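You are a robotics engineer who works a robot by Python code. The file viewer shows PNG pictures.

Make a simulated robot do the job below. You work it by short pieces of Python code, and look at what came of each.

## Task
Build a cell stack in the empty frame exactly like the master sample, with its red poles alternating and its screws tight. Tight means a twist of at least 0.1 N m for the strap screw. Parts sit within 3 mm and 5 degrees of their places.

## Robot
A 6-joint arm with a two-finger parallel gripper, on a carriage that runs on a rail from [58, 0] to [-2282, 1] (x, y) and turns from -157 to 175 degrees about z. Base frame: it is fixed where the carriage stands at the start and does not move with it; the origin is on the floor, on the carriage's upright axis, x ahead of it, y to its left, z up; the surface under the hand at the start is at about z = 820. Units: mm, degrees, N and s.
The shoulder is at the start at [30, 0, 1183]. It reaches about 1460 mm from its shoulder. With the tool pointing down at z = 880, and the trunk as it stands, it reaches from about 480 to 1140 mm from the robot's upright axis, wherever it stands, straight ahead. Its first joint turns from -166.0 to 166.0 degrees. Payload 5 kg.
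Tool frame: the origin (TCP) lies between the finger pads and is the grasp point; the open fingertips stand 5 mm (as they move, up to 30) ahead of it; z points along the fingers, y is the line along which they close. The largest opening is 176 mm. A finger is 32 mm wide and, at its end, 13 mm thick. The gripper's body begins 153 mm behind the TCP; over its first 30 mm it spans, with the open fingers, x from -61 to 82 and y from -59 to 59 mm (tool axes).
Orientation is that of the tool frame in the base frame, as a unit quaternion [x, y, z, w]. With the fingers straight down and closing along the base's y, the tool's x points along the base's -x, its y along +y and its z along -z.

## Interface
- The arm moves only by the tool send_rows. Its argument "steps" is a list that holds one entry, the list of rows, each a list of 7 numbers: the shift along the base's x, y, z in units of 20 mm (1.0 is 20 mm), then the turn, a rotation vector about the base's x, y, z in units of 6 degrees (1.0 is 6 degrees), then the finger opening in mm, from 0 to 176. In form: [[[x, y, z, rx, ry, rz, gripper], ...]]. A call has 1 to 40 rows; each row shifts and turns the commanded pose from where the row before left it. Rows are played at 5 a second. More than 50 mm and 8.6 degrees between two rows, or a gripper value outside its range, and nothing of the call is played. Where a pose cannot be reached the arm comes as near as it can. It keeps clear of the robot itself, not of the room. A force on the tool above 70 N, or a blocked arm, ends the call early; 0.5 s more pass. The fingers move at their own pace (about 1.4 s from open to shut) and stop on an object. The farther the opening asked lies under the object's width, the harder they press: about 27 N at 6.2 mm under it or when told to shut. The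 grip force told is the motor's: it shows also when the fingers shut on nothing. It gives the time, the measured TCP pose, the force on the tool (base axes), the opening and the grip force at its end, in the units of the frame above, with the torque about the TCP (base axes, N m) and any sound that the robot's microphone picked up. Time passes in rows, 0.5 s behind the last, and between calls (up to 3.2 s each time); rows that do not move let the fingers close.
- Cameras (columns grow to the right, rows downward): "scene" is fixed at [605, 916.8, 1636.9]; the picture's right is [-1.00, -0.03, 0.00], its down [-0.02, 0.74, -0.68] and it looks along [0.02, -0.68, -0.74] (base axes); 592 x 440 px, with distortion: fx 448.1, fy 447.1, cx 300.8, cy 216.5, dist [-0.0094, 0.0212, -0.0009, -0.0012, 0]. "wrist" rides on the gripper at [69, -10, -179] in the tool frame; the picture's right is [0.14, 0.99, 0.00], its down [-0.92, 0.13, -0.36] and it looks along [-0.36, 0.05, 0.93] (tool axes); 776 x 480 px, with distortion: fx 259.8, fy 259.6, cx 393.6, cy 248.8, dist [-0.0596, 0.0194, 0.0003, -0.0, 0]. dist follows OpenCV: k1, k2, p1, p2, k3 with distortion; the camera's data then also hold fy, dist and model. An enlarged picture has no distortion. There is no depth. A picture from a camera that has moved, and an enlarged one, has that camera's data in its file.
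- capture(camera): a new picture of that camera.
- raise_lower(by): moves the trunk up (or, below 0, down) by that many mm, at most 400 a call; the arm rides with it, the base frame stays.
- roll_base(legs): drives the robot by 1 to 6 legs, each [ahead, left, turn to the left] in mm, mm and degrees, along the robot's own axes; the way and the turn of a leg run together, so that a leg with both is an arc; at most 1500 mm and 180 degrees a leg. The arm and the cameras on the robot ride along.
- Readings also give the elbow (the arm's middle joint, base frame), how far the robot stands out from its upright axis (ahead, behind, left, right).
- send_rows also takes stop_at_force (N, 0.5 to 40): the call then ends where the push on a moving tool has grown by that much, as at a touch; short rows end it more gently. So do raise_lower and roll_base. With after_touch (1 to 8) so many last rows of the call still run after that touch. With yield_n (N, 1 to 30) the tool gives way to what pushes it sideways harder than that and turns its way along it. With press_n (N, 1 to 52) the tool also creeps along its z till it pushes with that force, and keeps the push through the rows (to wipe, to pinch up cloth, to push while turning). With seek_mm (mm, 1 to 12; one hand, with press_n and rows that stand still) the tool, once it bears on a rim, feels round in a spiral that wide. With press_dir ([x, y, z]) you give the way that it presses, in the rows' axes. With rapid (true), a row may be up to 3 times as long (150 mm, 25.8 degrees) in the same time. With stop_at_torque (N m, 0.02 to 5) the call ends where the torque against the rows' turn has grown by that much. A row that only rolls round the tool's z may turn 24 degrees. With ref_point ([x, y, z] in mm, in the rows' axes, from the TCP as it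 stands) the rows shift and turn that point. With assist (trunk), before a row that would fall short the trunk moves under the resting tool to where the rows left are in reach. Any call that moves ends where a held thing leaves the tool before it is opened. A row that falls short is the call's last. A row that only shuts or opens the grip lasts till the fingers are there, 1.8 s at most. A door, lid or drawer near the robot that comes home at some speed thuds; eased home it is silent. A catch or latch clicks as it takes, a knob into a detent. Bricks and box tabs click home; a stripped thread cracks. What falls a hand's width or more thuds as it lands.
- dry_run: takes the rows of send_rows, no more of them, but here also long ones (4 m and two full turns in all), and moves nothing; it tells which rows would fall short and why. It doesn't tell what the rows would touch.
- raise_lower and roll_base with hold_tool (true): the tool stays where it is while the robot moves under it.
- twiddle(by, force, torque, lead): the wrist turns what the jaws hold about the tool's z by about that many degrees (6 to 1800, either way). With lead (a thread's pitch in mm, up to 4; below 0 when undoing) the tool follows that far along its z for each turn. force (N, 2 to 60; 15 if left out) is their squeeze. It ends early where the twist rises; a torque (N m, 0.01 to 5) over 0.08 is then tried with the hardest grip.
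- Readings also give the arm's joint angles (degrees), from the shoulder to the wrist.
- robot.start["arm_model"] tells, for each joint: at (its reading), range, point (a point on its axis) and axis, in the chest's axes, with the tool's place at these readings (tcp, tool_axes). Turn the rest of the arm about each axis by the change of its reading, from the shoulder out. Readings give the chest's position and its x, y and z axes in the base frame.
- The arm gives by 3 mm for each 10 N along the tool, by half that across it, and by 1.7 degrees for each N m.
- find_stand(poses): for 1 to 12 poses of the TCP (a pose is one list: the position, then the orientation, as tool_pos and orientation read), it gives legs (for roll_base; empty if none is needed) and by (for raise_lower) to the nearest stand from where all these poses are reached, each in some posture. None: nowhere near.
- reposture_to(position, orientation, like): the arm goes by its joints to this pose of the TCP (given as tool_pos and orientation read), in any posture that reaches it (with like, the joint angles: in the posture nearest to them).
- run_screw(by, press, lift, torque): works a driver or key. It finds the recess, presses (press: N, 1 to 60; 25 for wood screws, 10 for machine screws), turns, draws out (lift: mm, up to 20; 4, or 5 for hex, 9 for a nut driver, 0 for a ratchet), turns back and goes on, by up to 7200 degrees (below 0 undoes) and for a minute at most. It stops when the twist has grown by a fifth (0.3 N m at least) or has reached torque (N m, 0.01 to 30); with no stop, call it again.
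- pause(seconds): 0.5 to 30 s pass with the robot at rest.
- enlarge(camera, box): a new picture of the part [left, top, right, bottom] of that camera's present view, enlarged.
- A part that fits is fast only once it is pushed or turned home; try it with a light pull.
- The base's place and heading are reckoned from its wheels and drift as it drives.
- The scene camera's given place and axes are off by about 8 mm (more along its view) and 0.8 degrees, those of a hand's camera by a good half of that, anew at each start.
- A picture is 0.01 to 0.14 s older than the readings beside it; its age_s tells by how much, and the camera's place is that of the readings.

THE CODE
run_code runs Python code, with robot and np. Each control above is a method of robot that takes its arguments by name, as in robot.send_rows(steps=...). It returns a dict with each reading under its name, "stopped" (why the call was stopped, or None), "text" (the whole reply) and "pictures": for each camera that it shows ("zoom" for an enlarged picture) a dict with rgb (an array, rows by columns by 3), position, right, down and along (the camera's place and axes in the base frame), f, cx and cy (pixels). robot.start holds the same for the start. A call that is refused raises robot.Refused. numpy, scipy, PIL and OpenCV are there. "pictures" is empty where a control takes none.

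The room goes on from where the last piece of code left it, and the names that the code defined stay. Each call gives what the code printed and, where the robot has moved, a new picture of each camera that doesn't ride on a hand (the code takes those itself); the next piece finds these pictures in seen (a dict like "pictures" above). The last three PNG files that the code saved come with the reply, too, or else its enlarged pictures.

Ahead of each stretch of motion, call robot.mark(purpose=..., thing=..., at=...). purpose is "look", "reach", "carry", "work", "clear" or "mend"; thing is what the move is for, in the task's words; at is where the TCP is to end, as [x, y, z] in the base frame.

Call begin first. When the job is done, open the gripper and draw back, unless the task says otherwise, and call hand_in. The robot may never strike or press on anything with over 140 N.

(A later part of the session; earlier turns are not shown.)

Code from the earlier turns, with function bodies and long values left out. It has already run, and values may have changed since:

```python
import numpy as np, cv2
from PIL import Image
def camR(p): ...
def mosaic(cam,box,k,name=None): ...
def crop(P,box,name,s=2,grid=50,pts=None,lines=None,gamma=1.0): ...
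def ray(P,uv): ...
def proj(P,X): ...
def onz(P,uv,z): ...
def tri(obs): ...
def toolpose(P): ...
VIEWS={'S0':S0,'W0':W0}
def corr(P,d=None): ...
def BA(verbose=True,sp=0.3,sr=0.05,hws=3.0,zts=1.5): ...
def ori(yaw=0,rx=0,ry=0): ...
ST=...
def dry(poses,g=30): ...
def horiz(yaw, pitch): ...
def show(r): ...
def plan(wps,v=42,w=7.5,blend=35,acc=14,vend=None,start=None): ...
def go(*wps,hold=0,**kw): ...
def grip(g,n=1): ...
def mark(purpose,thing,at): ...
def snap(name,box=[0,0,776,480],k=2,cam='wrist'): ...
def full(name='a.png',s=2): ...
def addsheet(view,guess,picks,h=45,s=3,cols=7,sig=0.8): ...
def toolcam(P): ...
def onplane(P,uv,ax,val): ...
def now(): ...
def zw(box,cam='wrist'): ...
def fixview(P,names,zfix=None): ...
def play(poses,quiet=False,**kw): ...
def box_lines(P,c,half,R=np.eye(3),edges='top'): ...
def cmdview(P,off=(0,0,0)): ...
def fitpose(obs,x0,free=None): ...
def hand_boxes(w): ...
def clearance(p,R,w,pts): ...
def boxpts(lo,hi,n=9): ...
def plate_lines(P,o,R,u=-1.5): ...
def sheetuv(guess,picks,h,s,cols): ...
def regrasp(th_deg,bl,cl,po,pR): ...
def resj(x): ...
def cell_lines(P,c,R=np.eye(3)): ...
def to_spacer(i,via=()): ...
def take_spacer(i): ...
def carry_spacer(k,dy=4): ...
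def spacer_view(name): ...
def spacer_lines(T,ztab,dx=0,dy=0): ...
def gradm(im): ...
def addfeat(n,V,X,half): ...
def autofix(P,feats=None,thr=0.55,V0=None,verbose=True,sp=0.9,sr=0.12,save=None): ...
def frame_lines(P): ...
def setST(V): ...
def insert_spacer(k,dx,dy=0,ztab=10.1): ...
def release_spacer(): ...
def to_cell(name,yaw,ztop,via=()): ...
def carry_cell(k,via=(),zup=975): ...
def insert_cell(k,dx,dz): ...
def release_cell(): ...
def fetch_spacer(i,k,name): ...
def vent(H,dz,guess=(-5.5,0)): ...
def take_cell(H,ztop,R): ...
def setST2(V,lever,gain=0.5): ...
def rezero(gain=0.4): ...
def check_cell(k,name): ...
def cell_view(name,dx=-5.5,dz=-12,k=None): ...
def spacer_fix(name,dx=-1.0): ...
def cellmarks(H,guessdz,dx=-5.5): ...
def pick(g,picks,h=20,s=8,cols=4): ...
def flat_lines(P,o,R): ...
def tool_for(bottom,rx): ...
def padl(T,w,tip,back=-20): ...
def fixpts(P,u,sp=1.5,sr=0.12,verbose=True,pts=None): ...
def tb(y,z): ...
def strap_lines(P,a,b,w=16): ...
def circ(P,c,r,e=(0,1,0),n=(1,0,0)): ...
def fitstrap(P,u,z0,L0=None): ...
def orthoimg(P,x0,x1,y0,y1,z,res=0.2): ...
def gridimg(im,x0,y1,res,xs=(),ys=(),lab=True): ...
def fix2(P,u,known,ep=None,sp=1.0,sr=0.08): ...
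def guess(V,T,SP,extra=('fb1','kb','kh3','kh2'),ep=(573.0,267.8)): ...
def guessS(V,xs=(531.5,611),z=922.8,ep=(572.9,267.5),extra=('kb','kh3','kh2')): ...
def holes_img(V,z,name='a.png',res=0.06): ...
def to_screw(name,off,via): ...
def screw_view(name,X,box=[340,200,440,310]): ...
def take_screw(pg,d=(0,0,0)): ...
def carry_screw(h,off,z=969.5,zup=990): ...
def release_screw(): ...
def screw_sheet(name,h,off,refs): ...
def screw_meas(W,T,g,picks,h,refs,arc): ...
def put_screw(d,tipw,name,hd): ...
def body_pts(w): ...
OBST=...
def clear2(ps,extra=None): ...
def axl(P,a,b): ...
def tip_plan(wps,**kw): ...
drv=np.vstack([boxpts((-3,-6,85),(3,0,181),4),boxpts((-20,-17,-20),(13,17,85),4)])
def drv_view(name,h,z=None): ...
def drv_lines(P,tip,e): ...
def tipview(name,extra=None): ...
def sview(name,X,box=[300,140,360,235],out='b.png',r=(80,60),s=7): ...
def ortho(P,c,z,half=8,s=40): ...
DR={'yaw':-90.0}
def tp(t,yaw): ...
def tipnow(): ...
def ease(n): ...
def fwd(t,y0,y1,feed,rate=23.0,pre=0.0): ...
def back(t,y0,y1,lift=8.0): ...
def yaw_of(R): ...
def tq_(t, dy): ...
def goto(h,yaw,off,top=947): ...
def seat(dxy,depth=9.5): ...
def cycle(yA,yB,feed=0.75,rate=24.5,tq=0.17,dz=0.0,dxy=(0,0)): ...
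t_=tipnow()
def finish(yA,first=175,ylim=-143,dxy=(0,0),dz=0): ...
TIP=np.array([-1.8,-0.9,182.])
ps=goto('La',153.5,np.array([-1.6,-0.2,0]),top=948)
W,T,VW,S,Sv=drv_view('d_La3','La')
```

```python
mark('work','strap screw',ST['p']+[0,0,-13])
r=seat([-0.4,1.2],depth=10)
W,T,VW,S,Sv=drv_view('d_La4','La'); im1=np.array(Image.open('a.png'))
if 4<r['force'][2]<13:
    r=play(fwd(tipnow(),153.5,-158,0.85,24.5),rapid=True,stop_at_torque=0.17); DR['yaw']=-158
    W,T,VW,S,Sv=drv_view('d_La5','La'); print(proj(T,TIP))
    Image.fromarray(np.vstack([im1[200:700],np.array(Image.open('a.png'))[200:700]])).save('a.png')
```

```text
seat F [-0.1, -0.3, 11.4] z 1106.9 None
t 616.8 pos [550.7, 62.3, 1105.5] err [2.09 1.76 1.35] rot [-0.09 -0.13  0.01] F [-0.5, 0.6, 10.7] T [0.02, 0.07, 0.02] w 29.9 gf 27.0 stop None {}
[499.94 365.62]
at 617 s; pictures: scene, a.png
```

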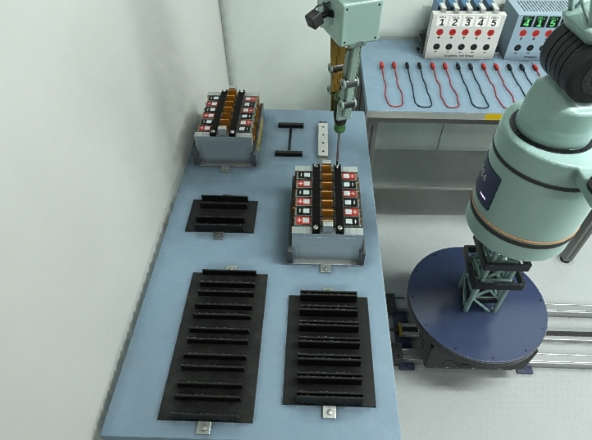

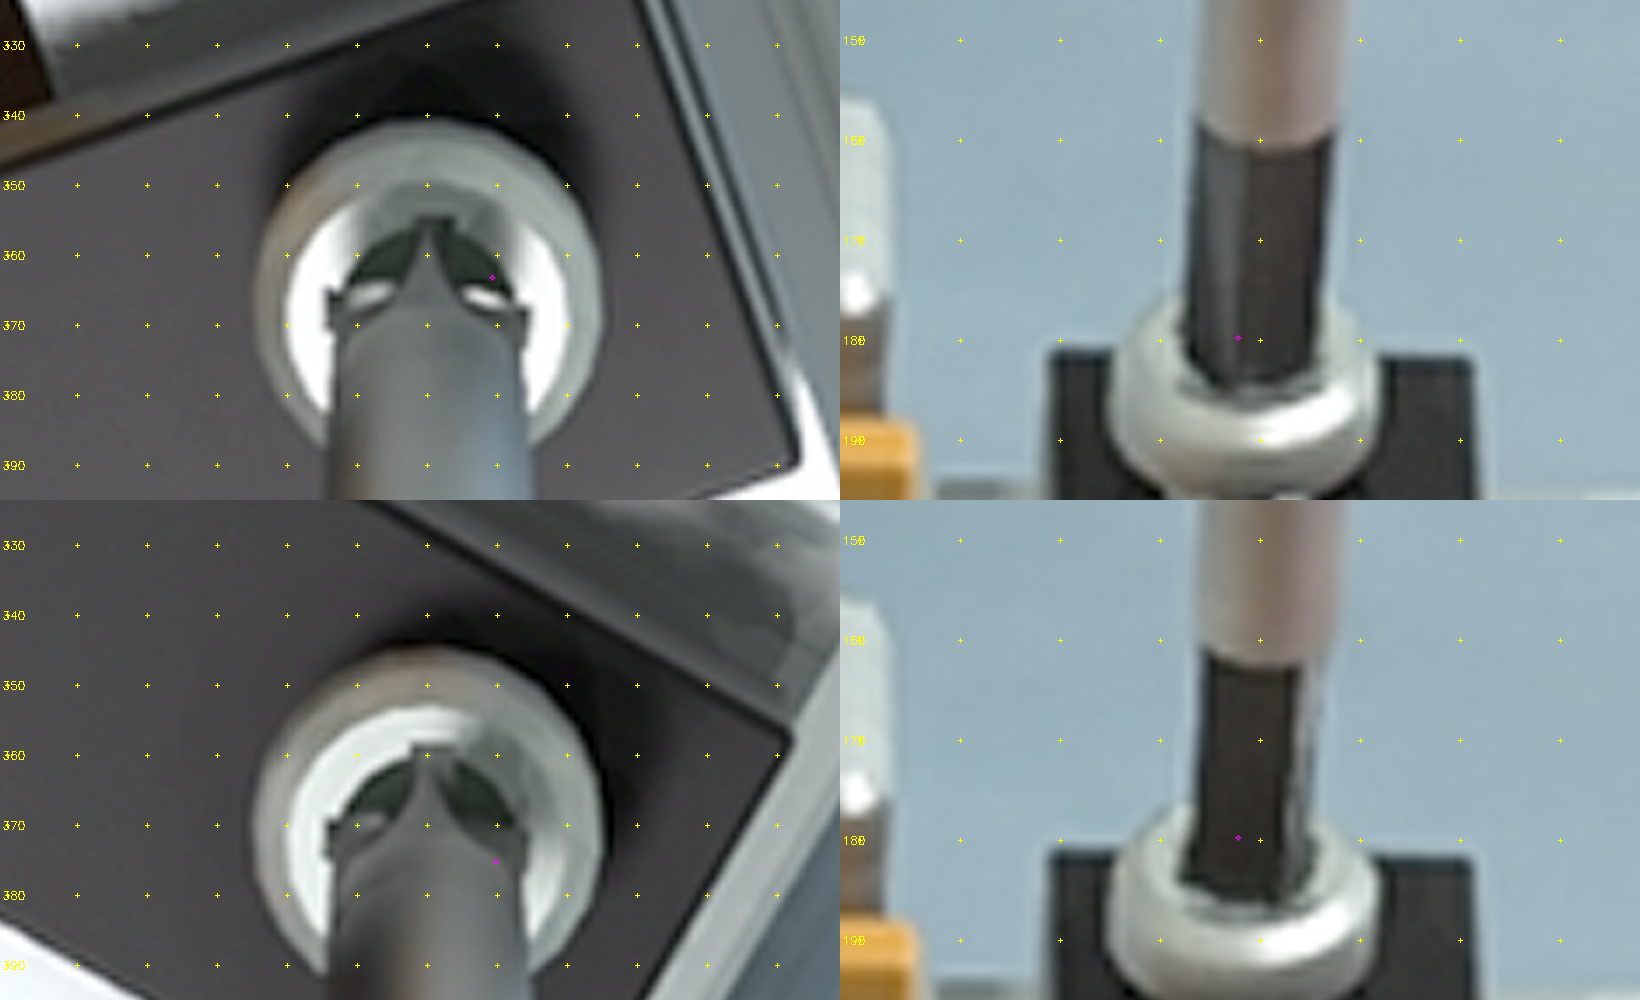

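```python
TIP=np.array([-2.4,-0.8,182.])
for k in range(4):
    if not cycle(112,-158,dz=0.4 if k==0 else 0,feed=0.72): break
W,T,VW,S,Sv=drv_view('d_La6','La'); print(proj(T,TIP))
```

```text
seat F [-0.4, 0.3, 11.7] z 1106.9 None | turn F [1.1, 0.0, 13.8] T [-0.02, 0.15, 0.0] z 1105.7 w 29.9 yaw -158 []
seat F [-1.5, -0.2, 11.0] z 1106.6 None | turn F [0.8, 0.0, 11.7] T [-0.09, 0.12, -0.02] z 1104.4 w 29.9 yaw -158 []
seat F [0.1, 0.9, 10.3] z 1104.3 None | turn F [-0.8, -0.5, 9.5] T [-0.03, 0.01, -0.01] z 1104.1 w 29.9 yaw -158 []
seat F [-0.5, -1.3, 11.4] z 1102.4 None | turn F [-0.9, 0.2, 13.5] T [0.0, 0.05, 0.0] z 1102.3 w 29.9 yaw -158 []
[500.02 368.36]
at 649 s; pictures: scene, a.png
```

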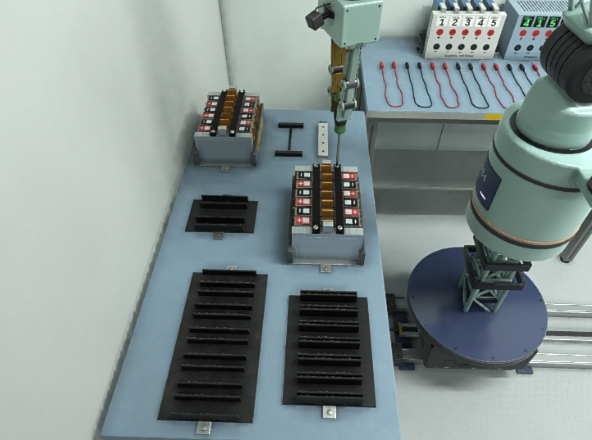

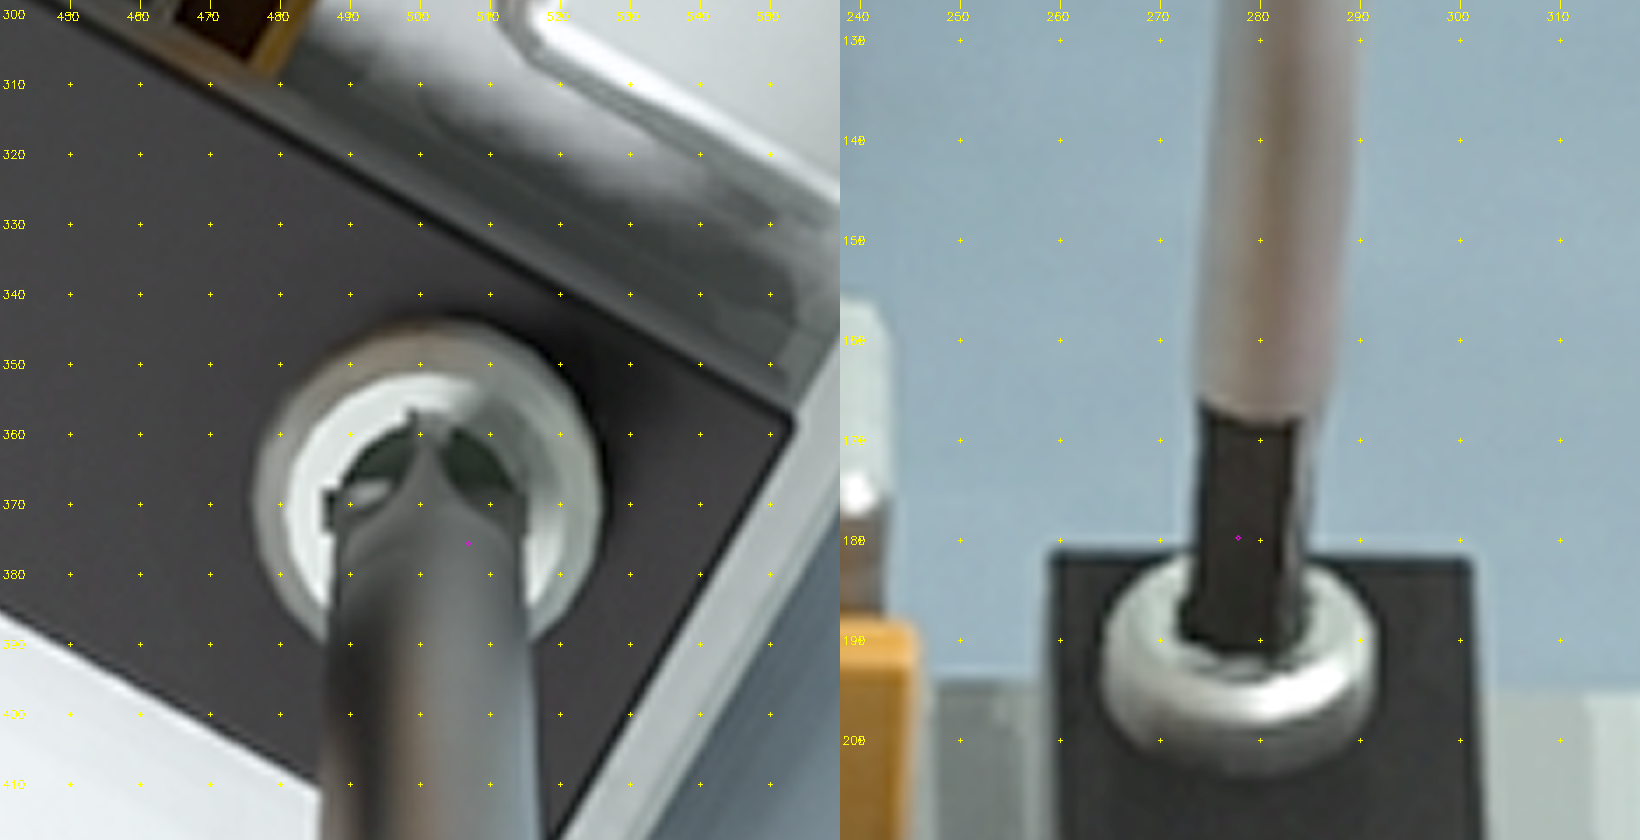

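```python
finish(112,first=175,ylim=-158,dz=0.4)
W,T,VW,S,Sv=drv_view('d_La7','La'); print(proj(T,TIP))
Wb=snap('d_La7w',[300,100,480,330],5); Tb=toolcam(Wb)
crop(Wb,[0,0,Wb['rgb'].shape[1],Wb['rgb'].shape[0]],'b.png',s=1,grid=100,lines=axl(Tb,(-5,0,-18),(0,0,182)),pts=[proj(Tb,(0,0,182))]);
```

```text
seat F [0.1, 0.1, 16.6] z 1103.9 None | seat doubtful
[500.02 368.36]
at 654 s; pictures: scene, a.png, b.png
```

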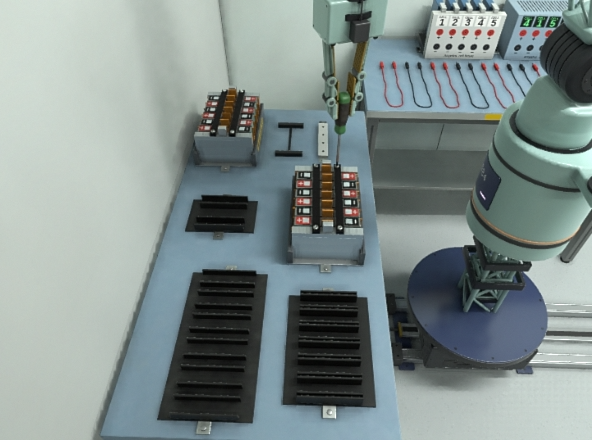

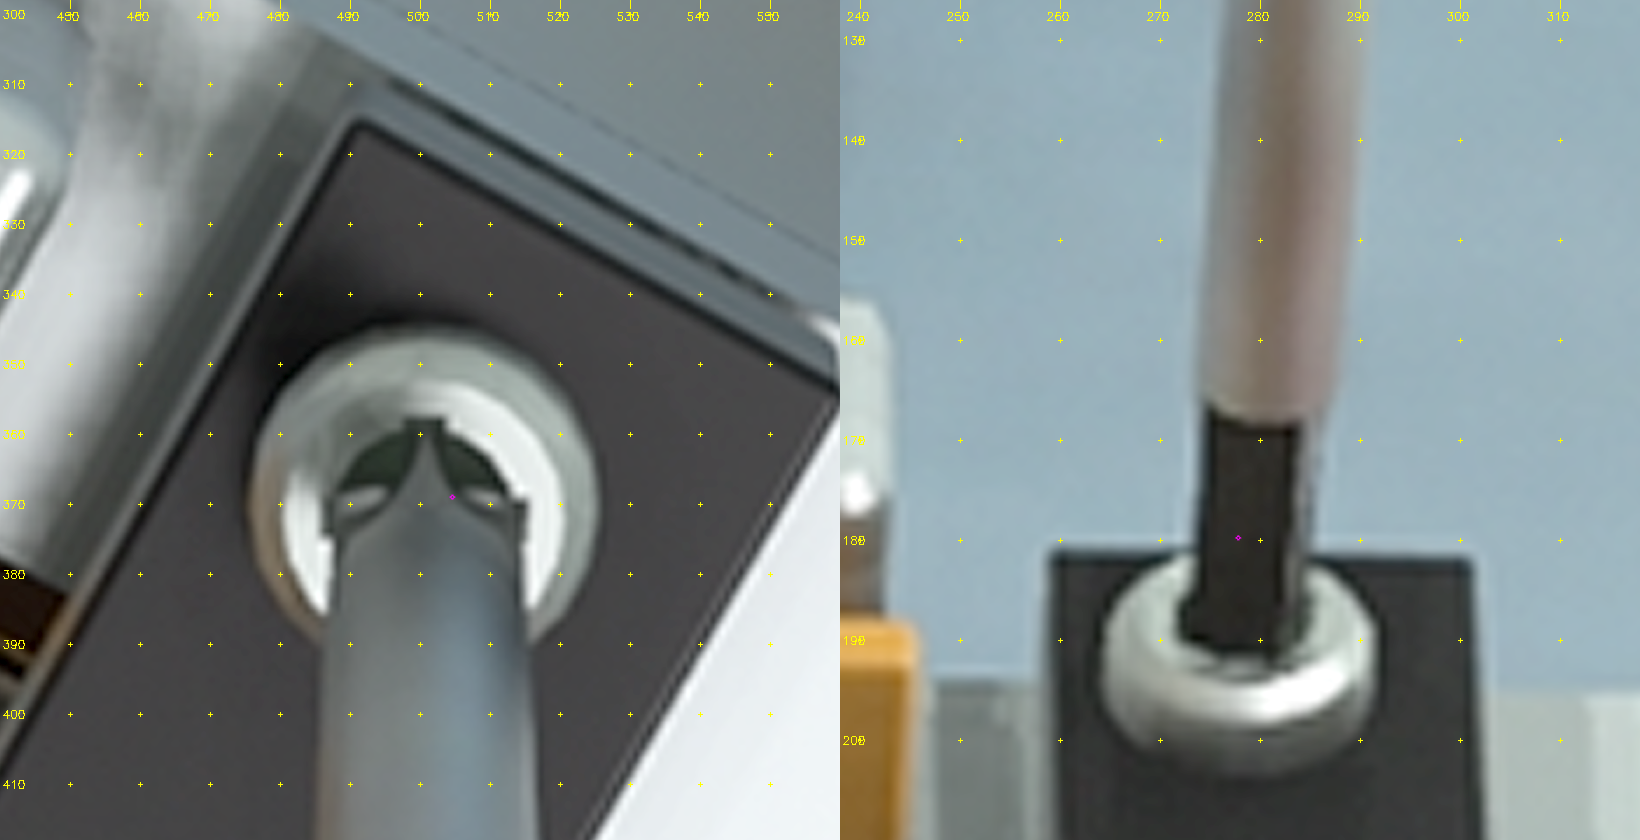

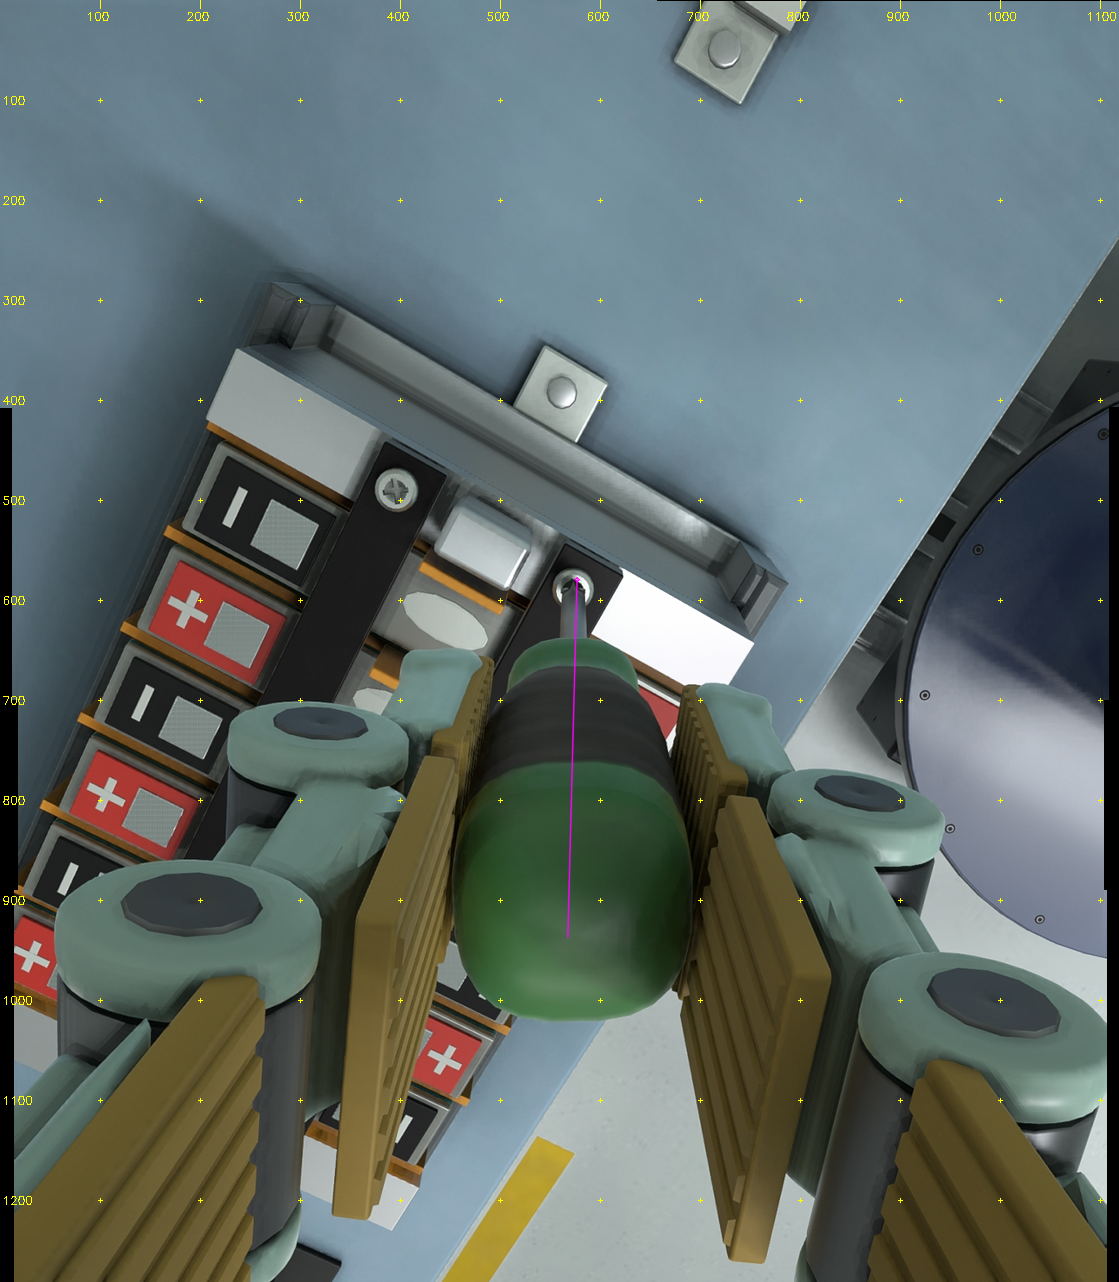

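```python
r=play(fwd(tipnow(),112,-63,-0.4,20),rapid=True,stop_at_torque=0.26); DR['yaw']=-63 if not r['stopped'] else yaw_of(ST['R'])
print(r['text'].split('chest axes')[1].split('\n')[1:])
for k in range(4):
    Tz=ST['last']['torque'][2]
    if Tz>=0.18 or r['stopped']: break
    d=float(np.clip((0.21-Tz)/0.0012,20,90)); y1=max(DR['yaw']-d,-158)
    if DR['yaw']-y1<3: print('range used up'); break
    r=play(fwd(tipnow(),DR['yaw'],y1,0.05,16),rapid=True,stop_at_torque=0.22,quiet=True); DR['yaw']=y1 if not r['stopped'] else yaw_of(ST['R'])
    print('more',round(DR['yaw'],1),r['force'],r['torque'],r['text'].split('chest axes')[1].split('\n')[1:])
W,T,VW,S,Sv=drv_view('d_La8','La'); print(proj(T,TIP))
```

```text
t 657.7 pos [547.4, 63.0, 1102.6] err [1.7  0.12 0.13] rot [-0.16 -0.04  0.33] F [-0.6, -0.8, 10.3] T [-0.08, 0.14, 0.2] w 29.5 gf 26.8 stop None {}
[]
[500.02 368.36]
at 658 s; pictures: scene, a.png
```

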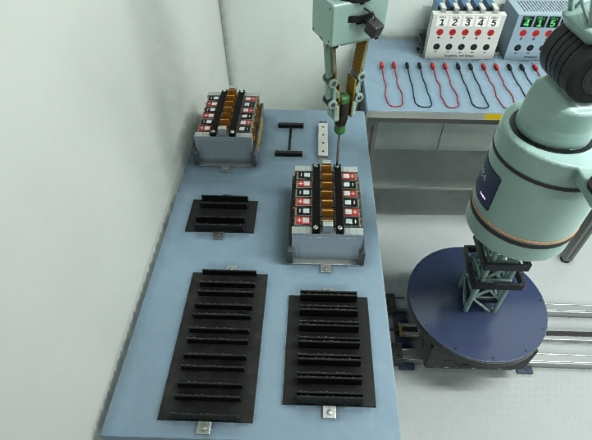

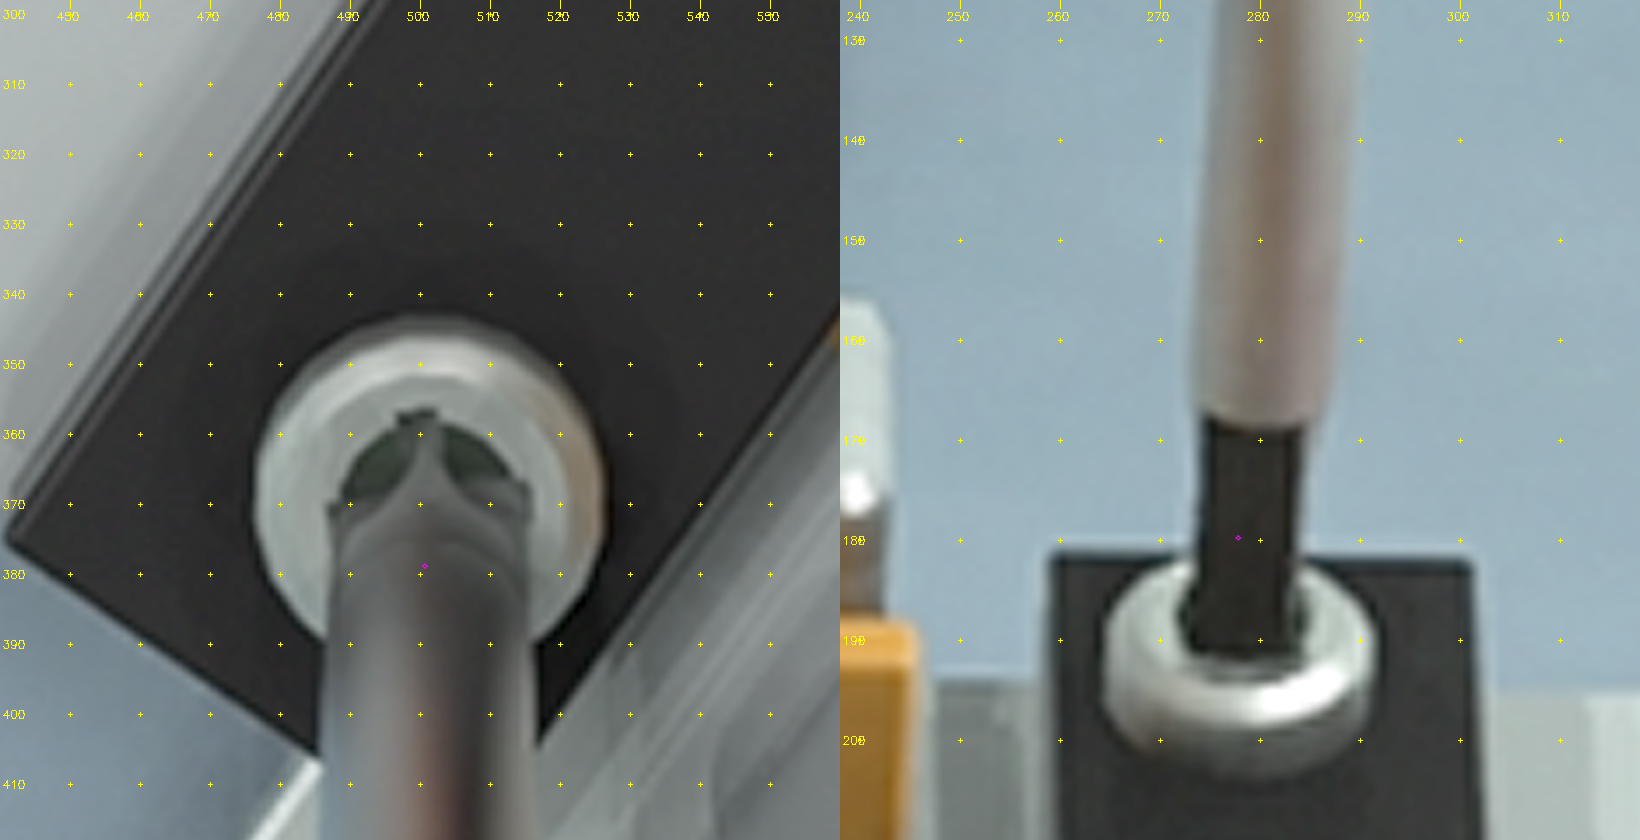

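```python
print(list(VIEWS.keys()))
ims=[]
for k,P in VIEWS.items():
    try:
        Q=corr(P); u=proj(Q,(483,-195,848)); h,w=P['rgb'].shape[:2]
        dep=np.dot(np.array([483,-195,848])-Q['position'],Q['along'])
        if dep>0 and 20<u[0]<w-20 and 20<u[1]<h-20:
            r_=40*Q['f']/dep; im=crop(P,[u[0]-r_,u[1]-r_,u[0]+r_,u[1]+r_],None,s=150/r_,grid=0,gamma=0.7); im=cv2.resize(im,(300,300)); cv2.putText(im,k,(4,16),0,0.6,(255,255,0),2); ims.append(im)
    except Exception as e: pass
print(len(ims)); ims=ims[:20]
while len(ims)%5: ims.append(np.zeros((300,300,3),np.uint8))
Image.fromarray(np.vstack([np.hstack(ims[i:i+5]) for i in range(0,len(ims),5)])).save('a.png')
```

```text
['S0', 'W0', 'W1', 'W2', 'W3', 'W4', 'H_ep1', 'W5', 'W6', 'W7', 'W8', 'S2', 'W9', 'W10', 'W11', 'W12', 'W13', 'H_cA', 'W14', 'W15', 'W16', 'W17', 'W18', 'Wc', 'W19', 'W20', 'W21', 'W22', 'W23', 'W24', 'W25', 'W26', 'W27', 'W28', 'W29', 'W30', 'W31', 'W32', 'W33', 'W34', 'S3', 'W35', 'W36', 'W37', 'W38', 'W39', 'W40', 'W41', 'W42', 'W43', 'W44', 'W45', 'W46', 'W47', 'W48', 'W49', 'W50', 'W51', 'W52', 'W53', 'W54', 'W55', 'W56', 'W57', 'W58', 'W59', 'W60', 'W61', 'W62', 'W63', 'W64', 'W65', 'W66', 'W67', 'W68', 'W69', 'W70', 'W71', 'W72', 'S4', 'W73', 'W74', 'W75', 'W76', 'W77', 'W78', 'W79', 'W80', 'W80s', 'S5', 'W81', 'W82', 'W83', 'W84', 'd_now', 'd_now2', 'd_now3', 'd_now4', 'd_La', 'd_Las', 'd_La2', 'd_La2s', 'd_off', 'd_offs', 'd_post', 'd_post2', 'd_st1', 'd_st1s', 'd_st2', 'd_st2s', 'd_st3s', 'd_st4', 'd_st4s', 'd_heads', 'd_Lb', 'd_Lbs', 'd_Lb1', 'd_Lb1s', 'd_Lb2', 'd_Lb2s', 'd_Lb3', 'd_Lb3s', 'd_Lb4', 'd_Lb4s', 'd_Lb5', 'd_Lb5s', 'd_Lb6', 'd_Lb6s', 'd_Lb7', 'd_Lb7s', 'd_Lb8', 'd_Lb8s', 'd_Lb9', 'd_Lb9s', 'd_Rb', 'd_Rbs', 'd_Rb1', 'd_Rb1s', 'd_Rb2', 'd_Rb2s', 'd_Rb3', 'd_Rb3s', 'd_Rb4',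 'd_Rb4s', 'd_Ra', 'd_Ras', 'd_Ra1', 'd_Ra1s', 'd_Ra2', 'd_Ra2s', 'd_Ra3', 'd_Ra3s', 'd_Ra4', 'd_Ra4s', 'd_La3', 'd_La3s', 'd_La4', 'd_La4s', 'd_La5', 'd_La5s', 'd_La6', 'd_La6s', 'd_La7', 'd_La7s', 'd_La7w', 'd_La8', 'd_La8s']
34
at 658 s; pictures: a.png
```

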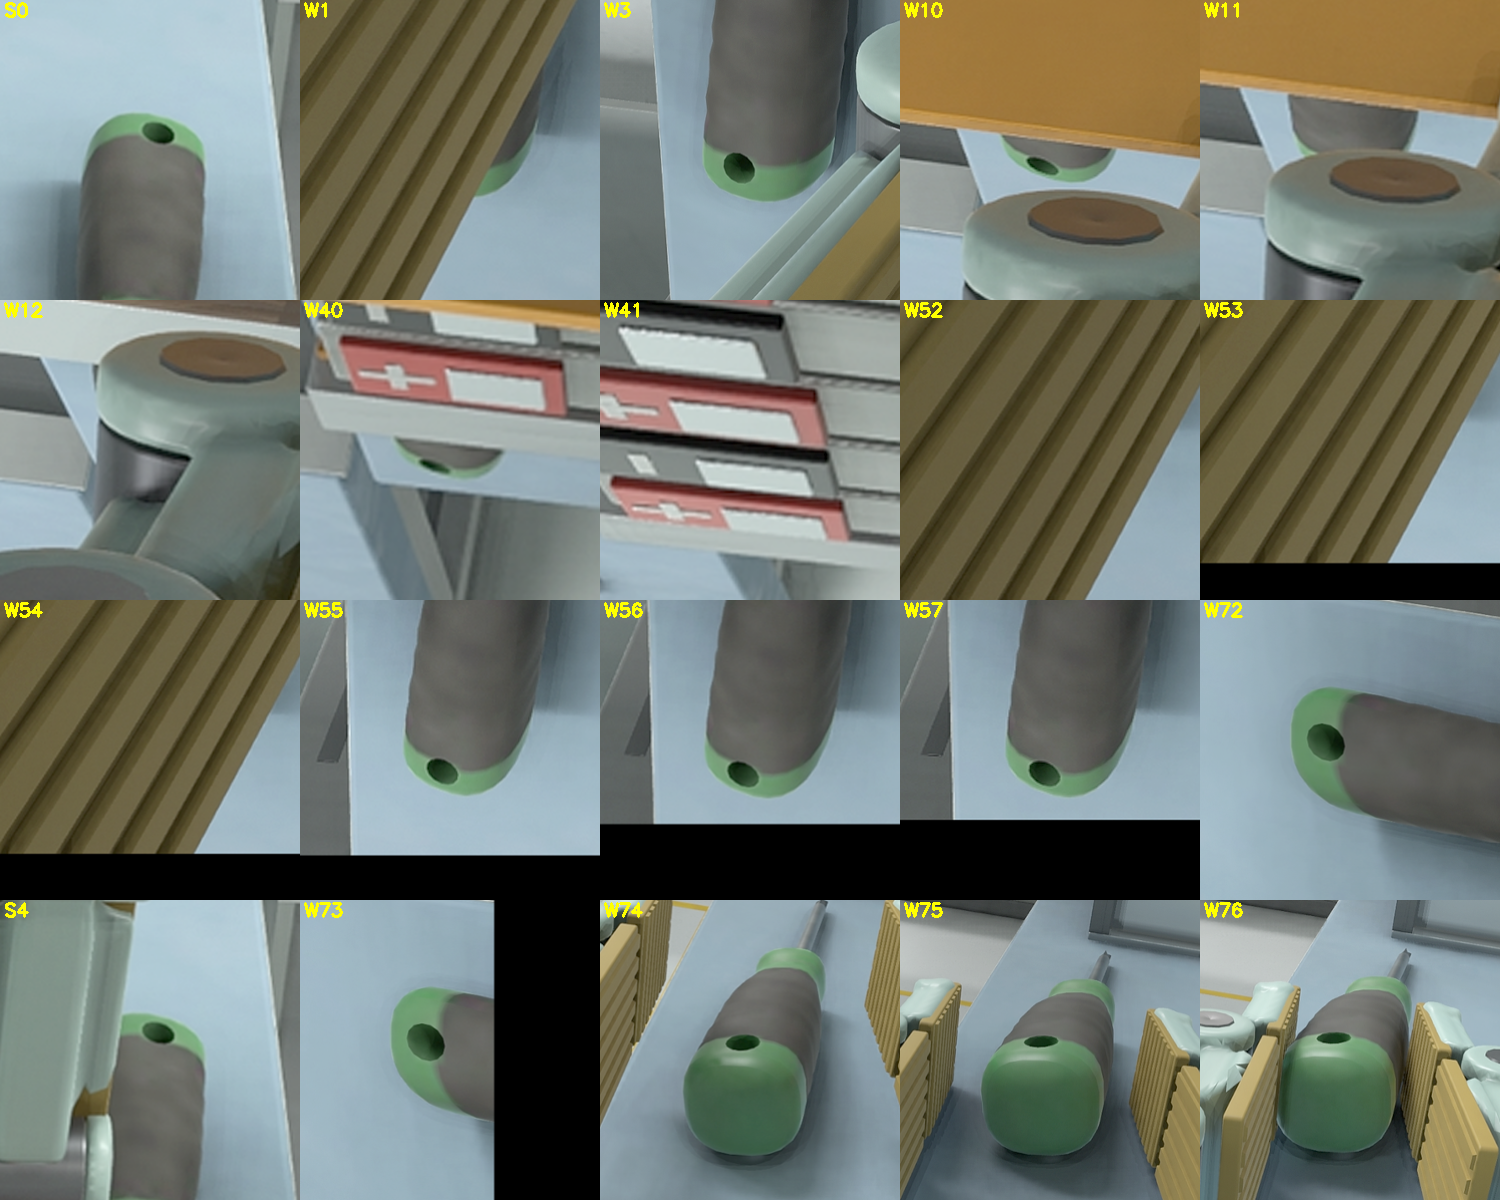

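```python
TIP=np.array([-2.6,-0.6,182.])
for p,yw,pt in [((496,-205,841.5),1,7),((494,-198,842.3),0,9),((492,-200,842),0,8),((490,-195,843),-1,12),((488,-192,845),-2,16)]:
    R=horiz(yw,pt); print(p,yw,pt,{k:v[0] for k,v in clear2([(np.array(p,float),R,30),(np.array(p,float),R,50)]).items() if k in('table','bench','block','instr')},'tip',(p+R.apply(TIP)).round(1),'handle',(p+R.apply([-4.5,0,5])).round(1))
print(OBST)
```

```text
(496, -205, 841.5) 1 7 {'table': 2.8, 'bench': 5.8, 'block': 16.0, 'instr': 204.7} tip [492.3 -24.7 816.7] handle [ 495.9 -200.6  836.4]
(494, -198, 842.3) 0 9 {'table': 2.7, 'bench': 7.4, 'block': 19.0, 'instr': 203.2} tip [493.4 -18.6 811.3] handle [ 494.  -193.8  837.1]
(492, -200, 842) 0 8 {'table': 2.8, 'bench': 3.8, 'block': 20.8, 'instr': 199.9} tip [491.4 -20.1 814.1] handle [ 492.  -195.7  836.8]
(490, -195, 843) -1 12 {'table': 2.0, 'bench': 15.7, 'block': 23.2, 'instr': 199.3} tip [492.5 -17.5 802.6] handle [ 490.1 -191.   837.6]
(488, -192, 845) -2 16 {'table': 2.3, 'bench': 22.9, 'block': 25.5, 'instr': 199.7} tip [493.5 -17.9 792.3] handle [ 488.1 -188.4  839.3]
{'table': ((444, -343.3, 780), (965, 672, 819.3)), 'bench': ((-1500, -1100, 780), (433, -345, 820)), 'frame': ((486, 36, 819), (660, 292, 868.5)), 'stack': ((495, 50, 819), (651, 278, 937)), 'block': ((566, -275, 819), (591, -72, 831)), 'rack': ((645, -260, 819), (712, -97, 834)), 'master': ((766, -303, 819), (940, -48, 937)), 'instr': ((-800, -1100, 819), (260, -700, 1100)), 'wall': ((965, -1500, 0), (1100, 1000, 2500))}
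at 658 s; pictures: none, as the robot has not moved
```

```python
t=tipnow(); y0=DR['yaw']; print(t,y0)
Rf=horiz(-1,11.5); pf=np.array([490,-194,844.0]); tf=pf+Rf.apply(TIP)
pre=[tp(t+[0,0,2],y0+3),tp(t+[0,0,7],y0+3),tp(t+[0,0,15],y0+1)]
save=dict(ST); ST.update(p=pre[-1][0],R=pre[-1][1])
ps=tip_plan([((545,56,956),ori(y0-8),0),((512,-12,940),horiz(-1,50),0),(tf+[2,0,52],horiz(-1,14),0),(tf+[0,0,26],Rf,0)],v=27,w=5,acc=10,vend=7,blend=28)
ST.update(save)
ps=pre+ps
low=[(pf+[0,0,z],Rf,0) for z in (21,16,12,8,5,2.5,0.8,0)]
print(len(ps),clear2(ps[3:],drv)); print([tuple((p+R.apply(TIP)).round(0)) for p,R,g in ps[::2]])
txt=dry([(p,R) for p,R,g in ps+low],g=0); print(txt)
if 'every row' in txt:
    mark('carry','screwdriver',pf)
    r=play(ps+low[:2],quiet=False)
    W=snap('d_lay',[300,100,480,330],5); T=toolcam(W); Image.fromarray(W['rgb']).save('a.png'); now()
```

```text
[546.35  60.3  920.47] -63
25 {'table': (11.7, 21, 9), 'bench': (33.9, 21, 6), 'frame': (51.1, 17, 9), 'stack': (2.0, 0, 9), 'block': (44.4, 21, 4), 'rack': (108.7, 21, 4), 'master': (217.6, 17, 4), 'instr': (199.5, 21, 8), 'wall': (330.6, 4, 8)}
[(np.float64(546.0), np.float64(60.0), np.float64(922.0)), (np.float64(546.0), np.float64(60.0), np.float64(935.0)), (np.float64(546.0), np.float64(58.0), np.float64(945.0)), (np.float64(541.0), np.float64(49.0), np.float64(954.0)), (np.float64(534.0), np.float64(33.0), np.float64(951.0)), (np.float64(527.0), np.float64(18.0), np.float64(947.0)), (np.float64(519.0), np.float64(3.0), np.float64(944.0)), (np.float64(512.0), np.float64(-10.0), np.float64(937.0)), (np.float64(507.0), np.float64(-13.0), np.float64(917.0)), (np.float64(502.0), np.float64(-14.0), np.float64(894.0)), (np.float64(497.0), np.float64(-15.0), np.float64(871.0)), (np.float64(494.0), np.float64(-16.0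), np.float64(846.0)), (np.float64(493.0), np.float64(-16.0), np.float64(831.0))]
every row is in reach
t 663.5 pos [492.4, -193.8, 855.2] err [ 2.4  0.2 -4.8] rot [ 0.37  0.24 -0.06] F [0.6, -0.1, 0.0] T [0.27, 0.02, 0.03] w 29.5 gf 27.2 stop None {}
rest pose [ 492.69 -194.14  854.75] err [ 2.69 -0.14 -5.25] rot [0.26 0.22 0.08]
at 664 s; pictures: scene, a.png
```

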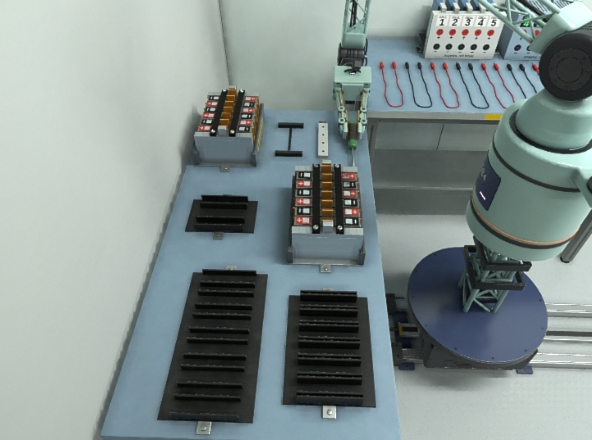

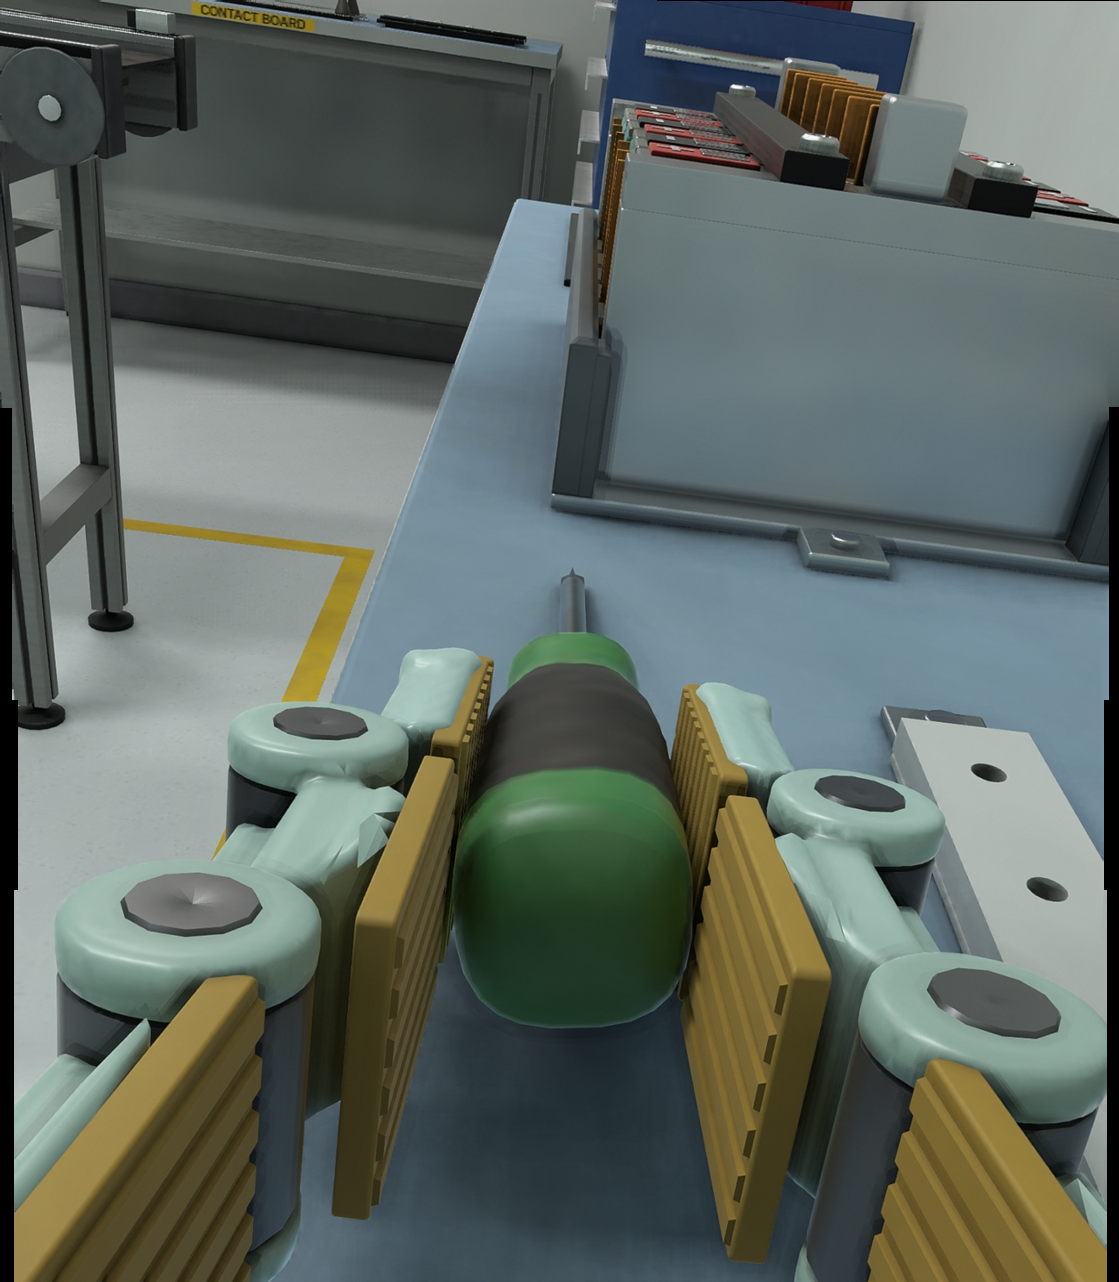

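```python
ST['p']=np.array([492.5,-194,855.0]); p0=ST['p'].copy()
mark('carry','screwdriver',p0+[0,0,-11.5])
r=play([(p0+[0,0,-z],Rf,0) for z in (3,6.5,9,10.7,11.5)],stop_at_force=6)
p1=ST['p'].copy(); end=p1+[8,-35,130]
mark('clear','screwdriver',end)
r=play([(p1,ST['R'],38),(p1,ST['R'],50)])
W=snap('d_lay2',[300,100,480,330],5); Image.fromarray(W['rgb']).save('a.png')
```

```text
t 665.0 pos [492.3, -193.6, 845.5] err [-0.2  0.4  2. ] rot [ 0.25  0.23 -0.17] F [1.3, -0.5, 3.5] T [0.27, -0.02, -0.06] w 29.5 gf 26.9 stop None {}
t 666.0 pos [492.7, -192.6, 843.6] err [0.2 1.4 0.1] rot [-0.15  0.3  -0.01] F [0.2, 0.5, -0.1] T [-0.02, 0.0, -0.01] w 50.0 gf 0.0 stop None {}
at 666 s; pictures: scene, a.png
```

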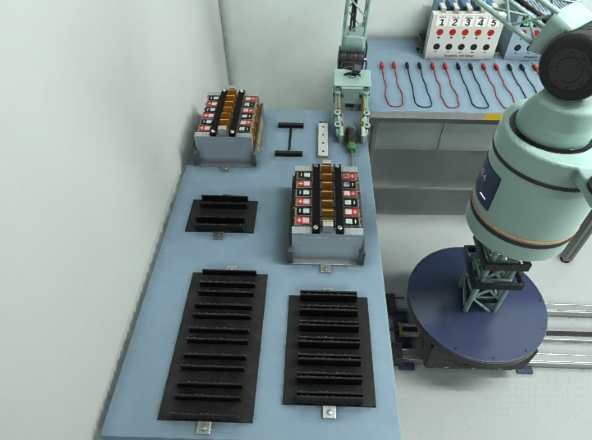

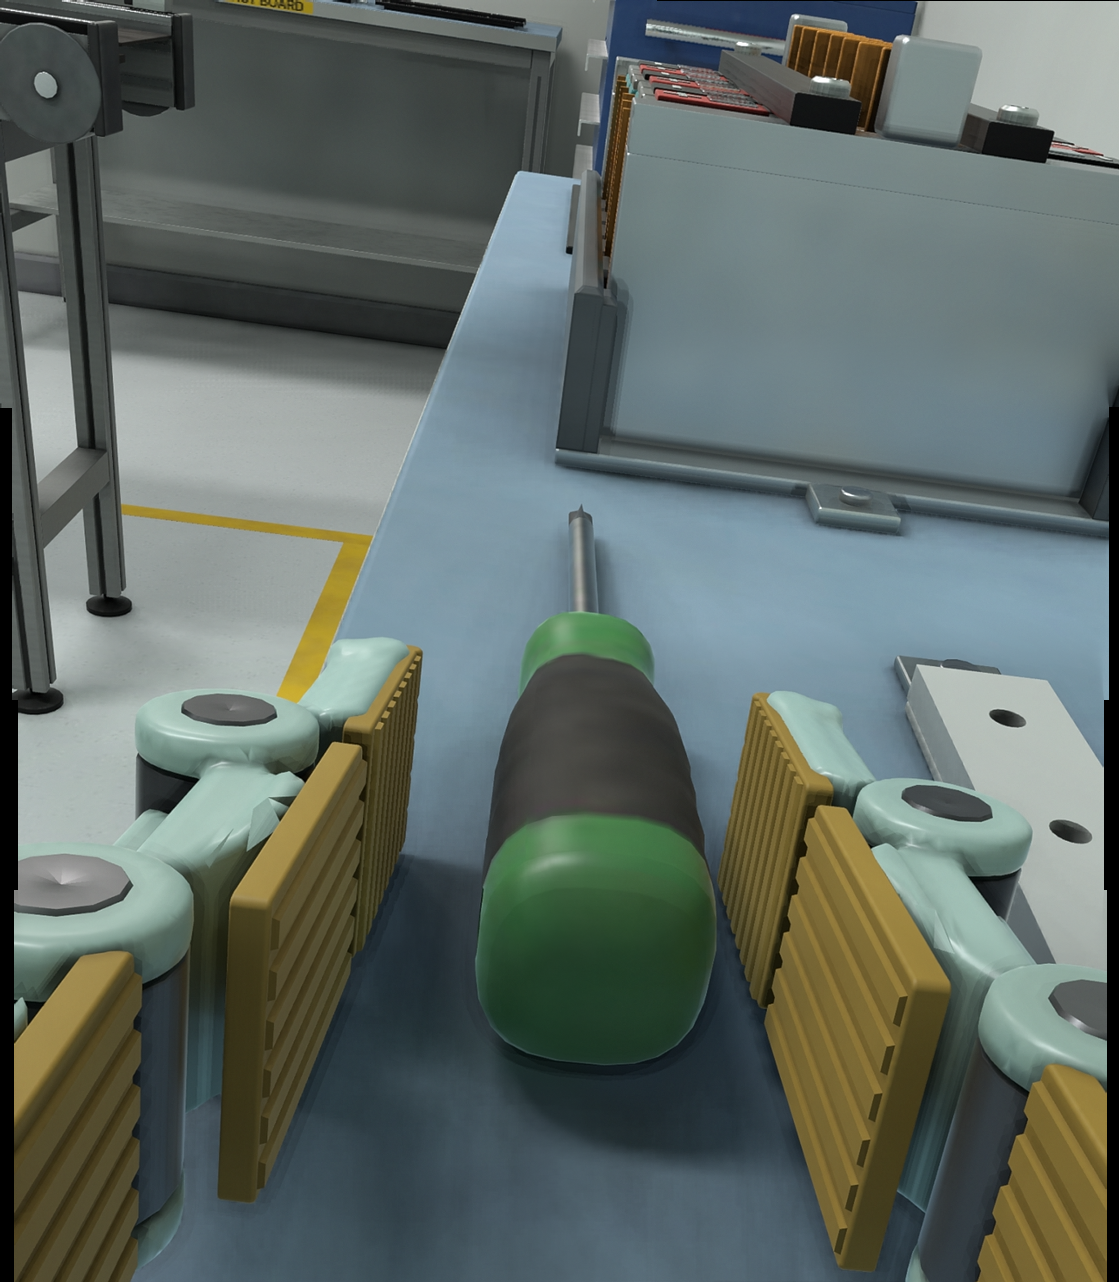

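```python
p1=ST['p'].copy(); end=np.array([510,-200,1050.])
ps=plan([(p1+[0,-4,45],None,52),(end,horiz(-5,28),70)],v=36,w=5,acc=10,blend=25)
print(clear2(ps)); txt=dry([(p,R) for p,R,g in ps],g=52); print(txt)
if 'every row' in txt:
    mark('clear','screwdriver',end); play(ps)
W=snap('final',[300,40,520,260],5); Image.fromarray(W['rgb']).save('a.png')
S=mosaic('scene',[180,75,385,280],6); VIEWS['finals']=S; Image.fromarray(S['rgb']).save('b.png')
```

```text
{'table': (7.9, 0, 0), 'bench': (20.0, 0, 5), 'frame': (199.3, 0, 0), 'stack': (213.3, 0, 0), 'block': (20.0, 0, 2), 'rack': (98.7, 0, 2), 'master': (203.8, 5, 2), 'instr': (199.6, 2, 8), 'wall': (390.5, 1, 8)}
every row is in reach
t 668.4 pos [510.0, -199.0, 1050.1] err [0.  1.  0.1] rot [ 0.07  0.11 -0.23] F [0.6, -0.3, 0.1] T [0.03, 0.03, 0.01] w 70.2 gf 0.0 stop None {}
at 668 s; pictures: scene, a.png, b.png
```

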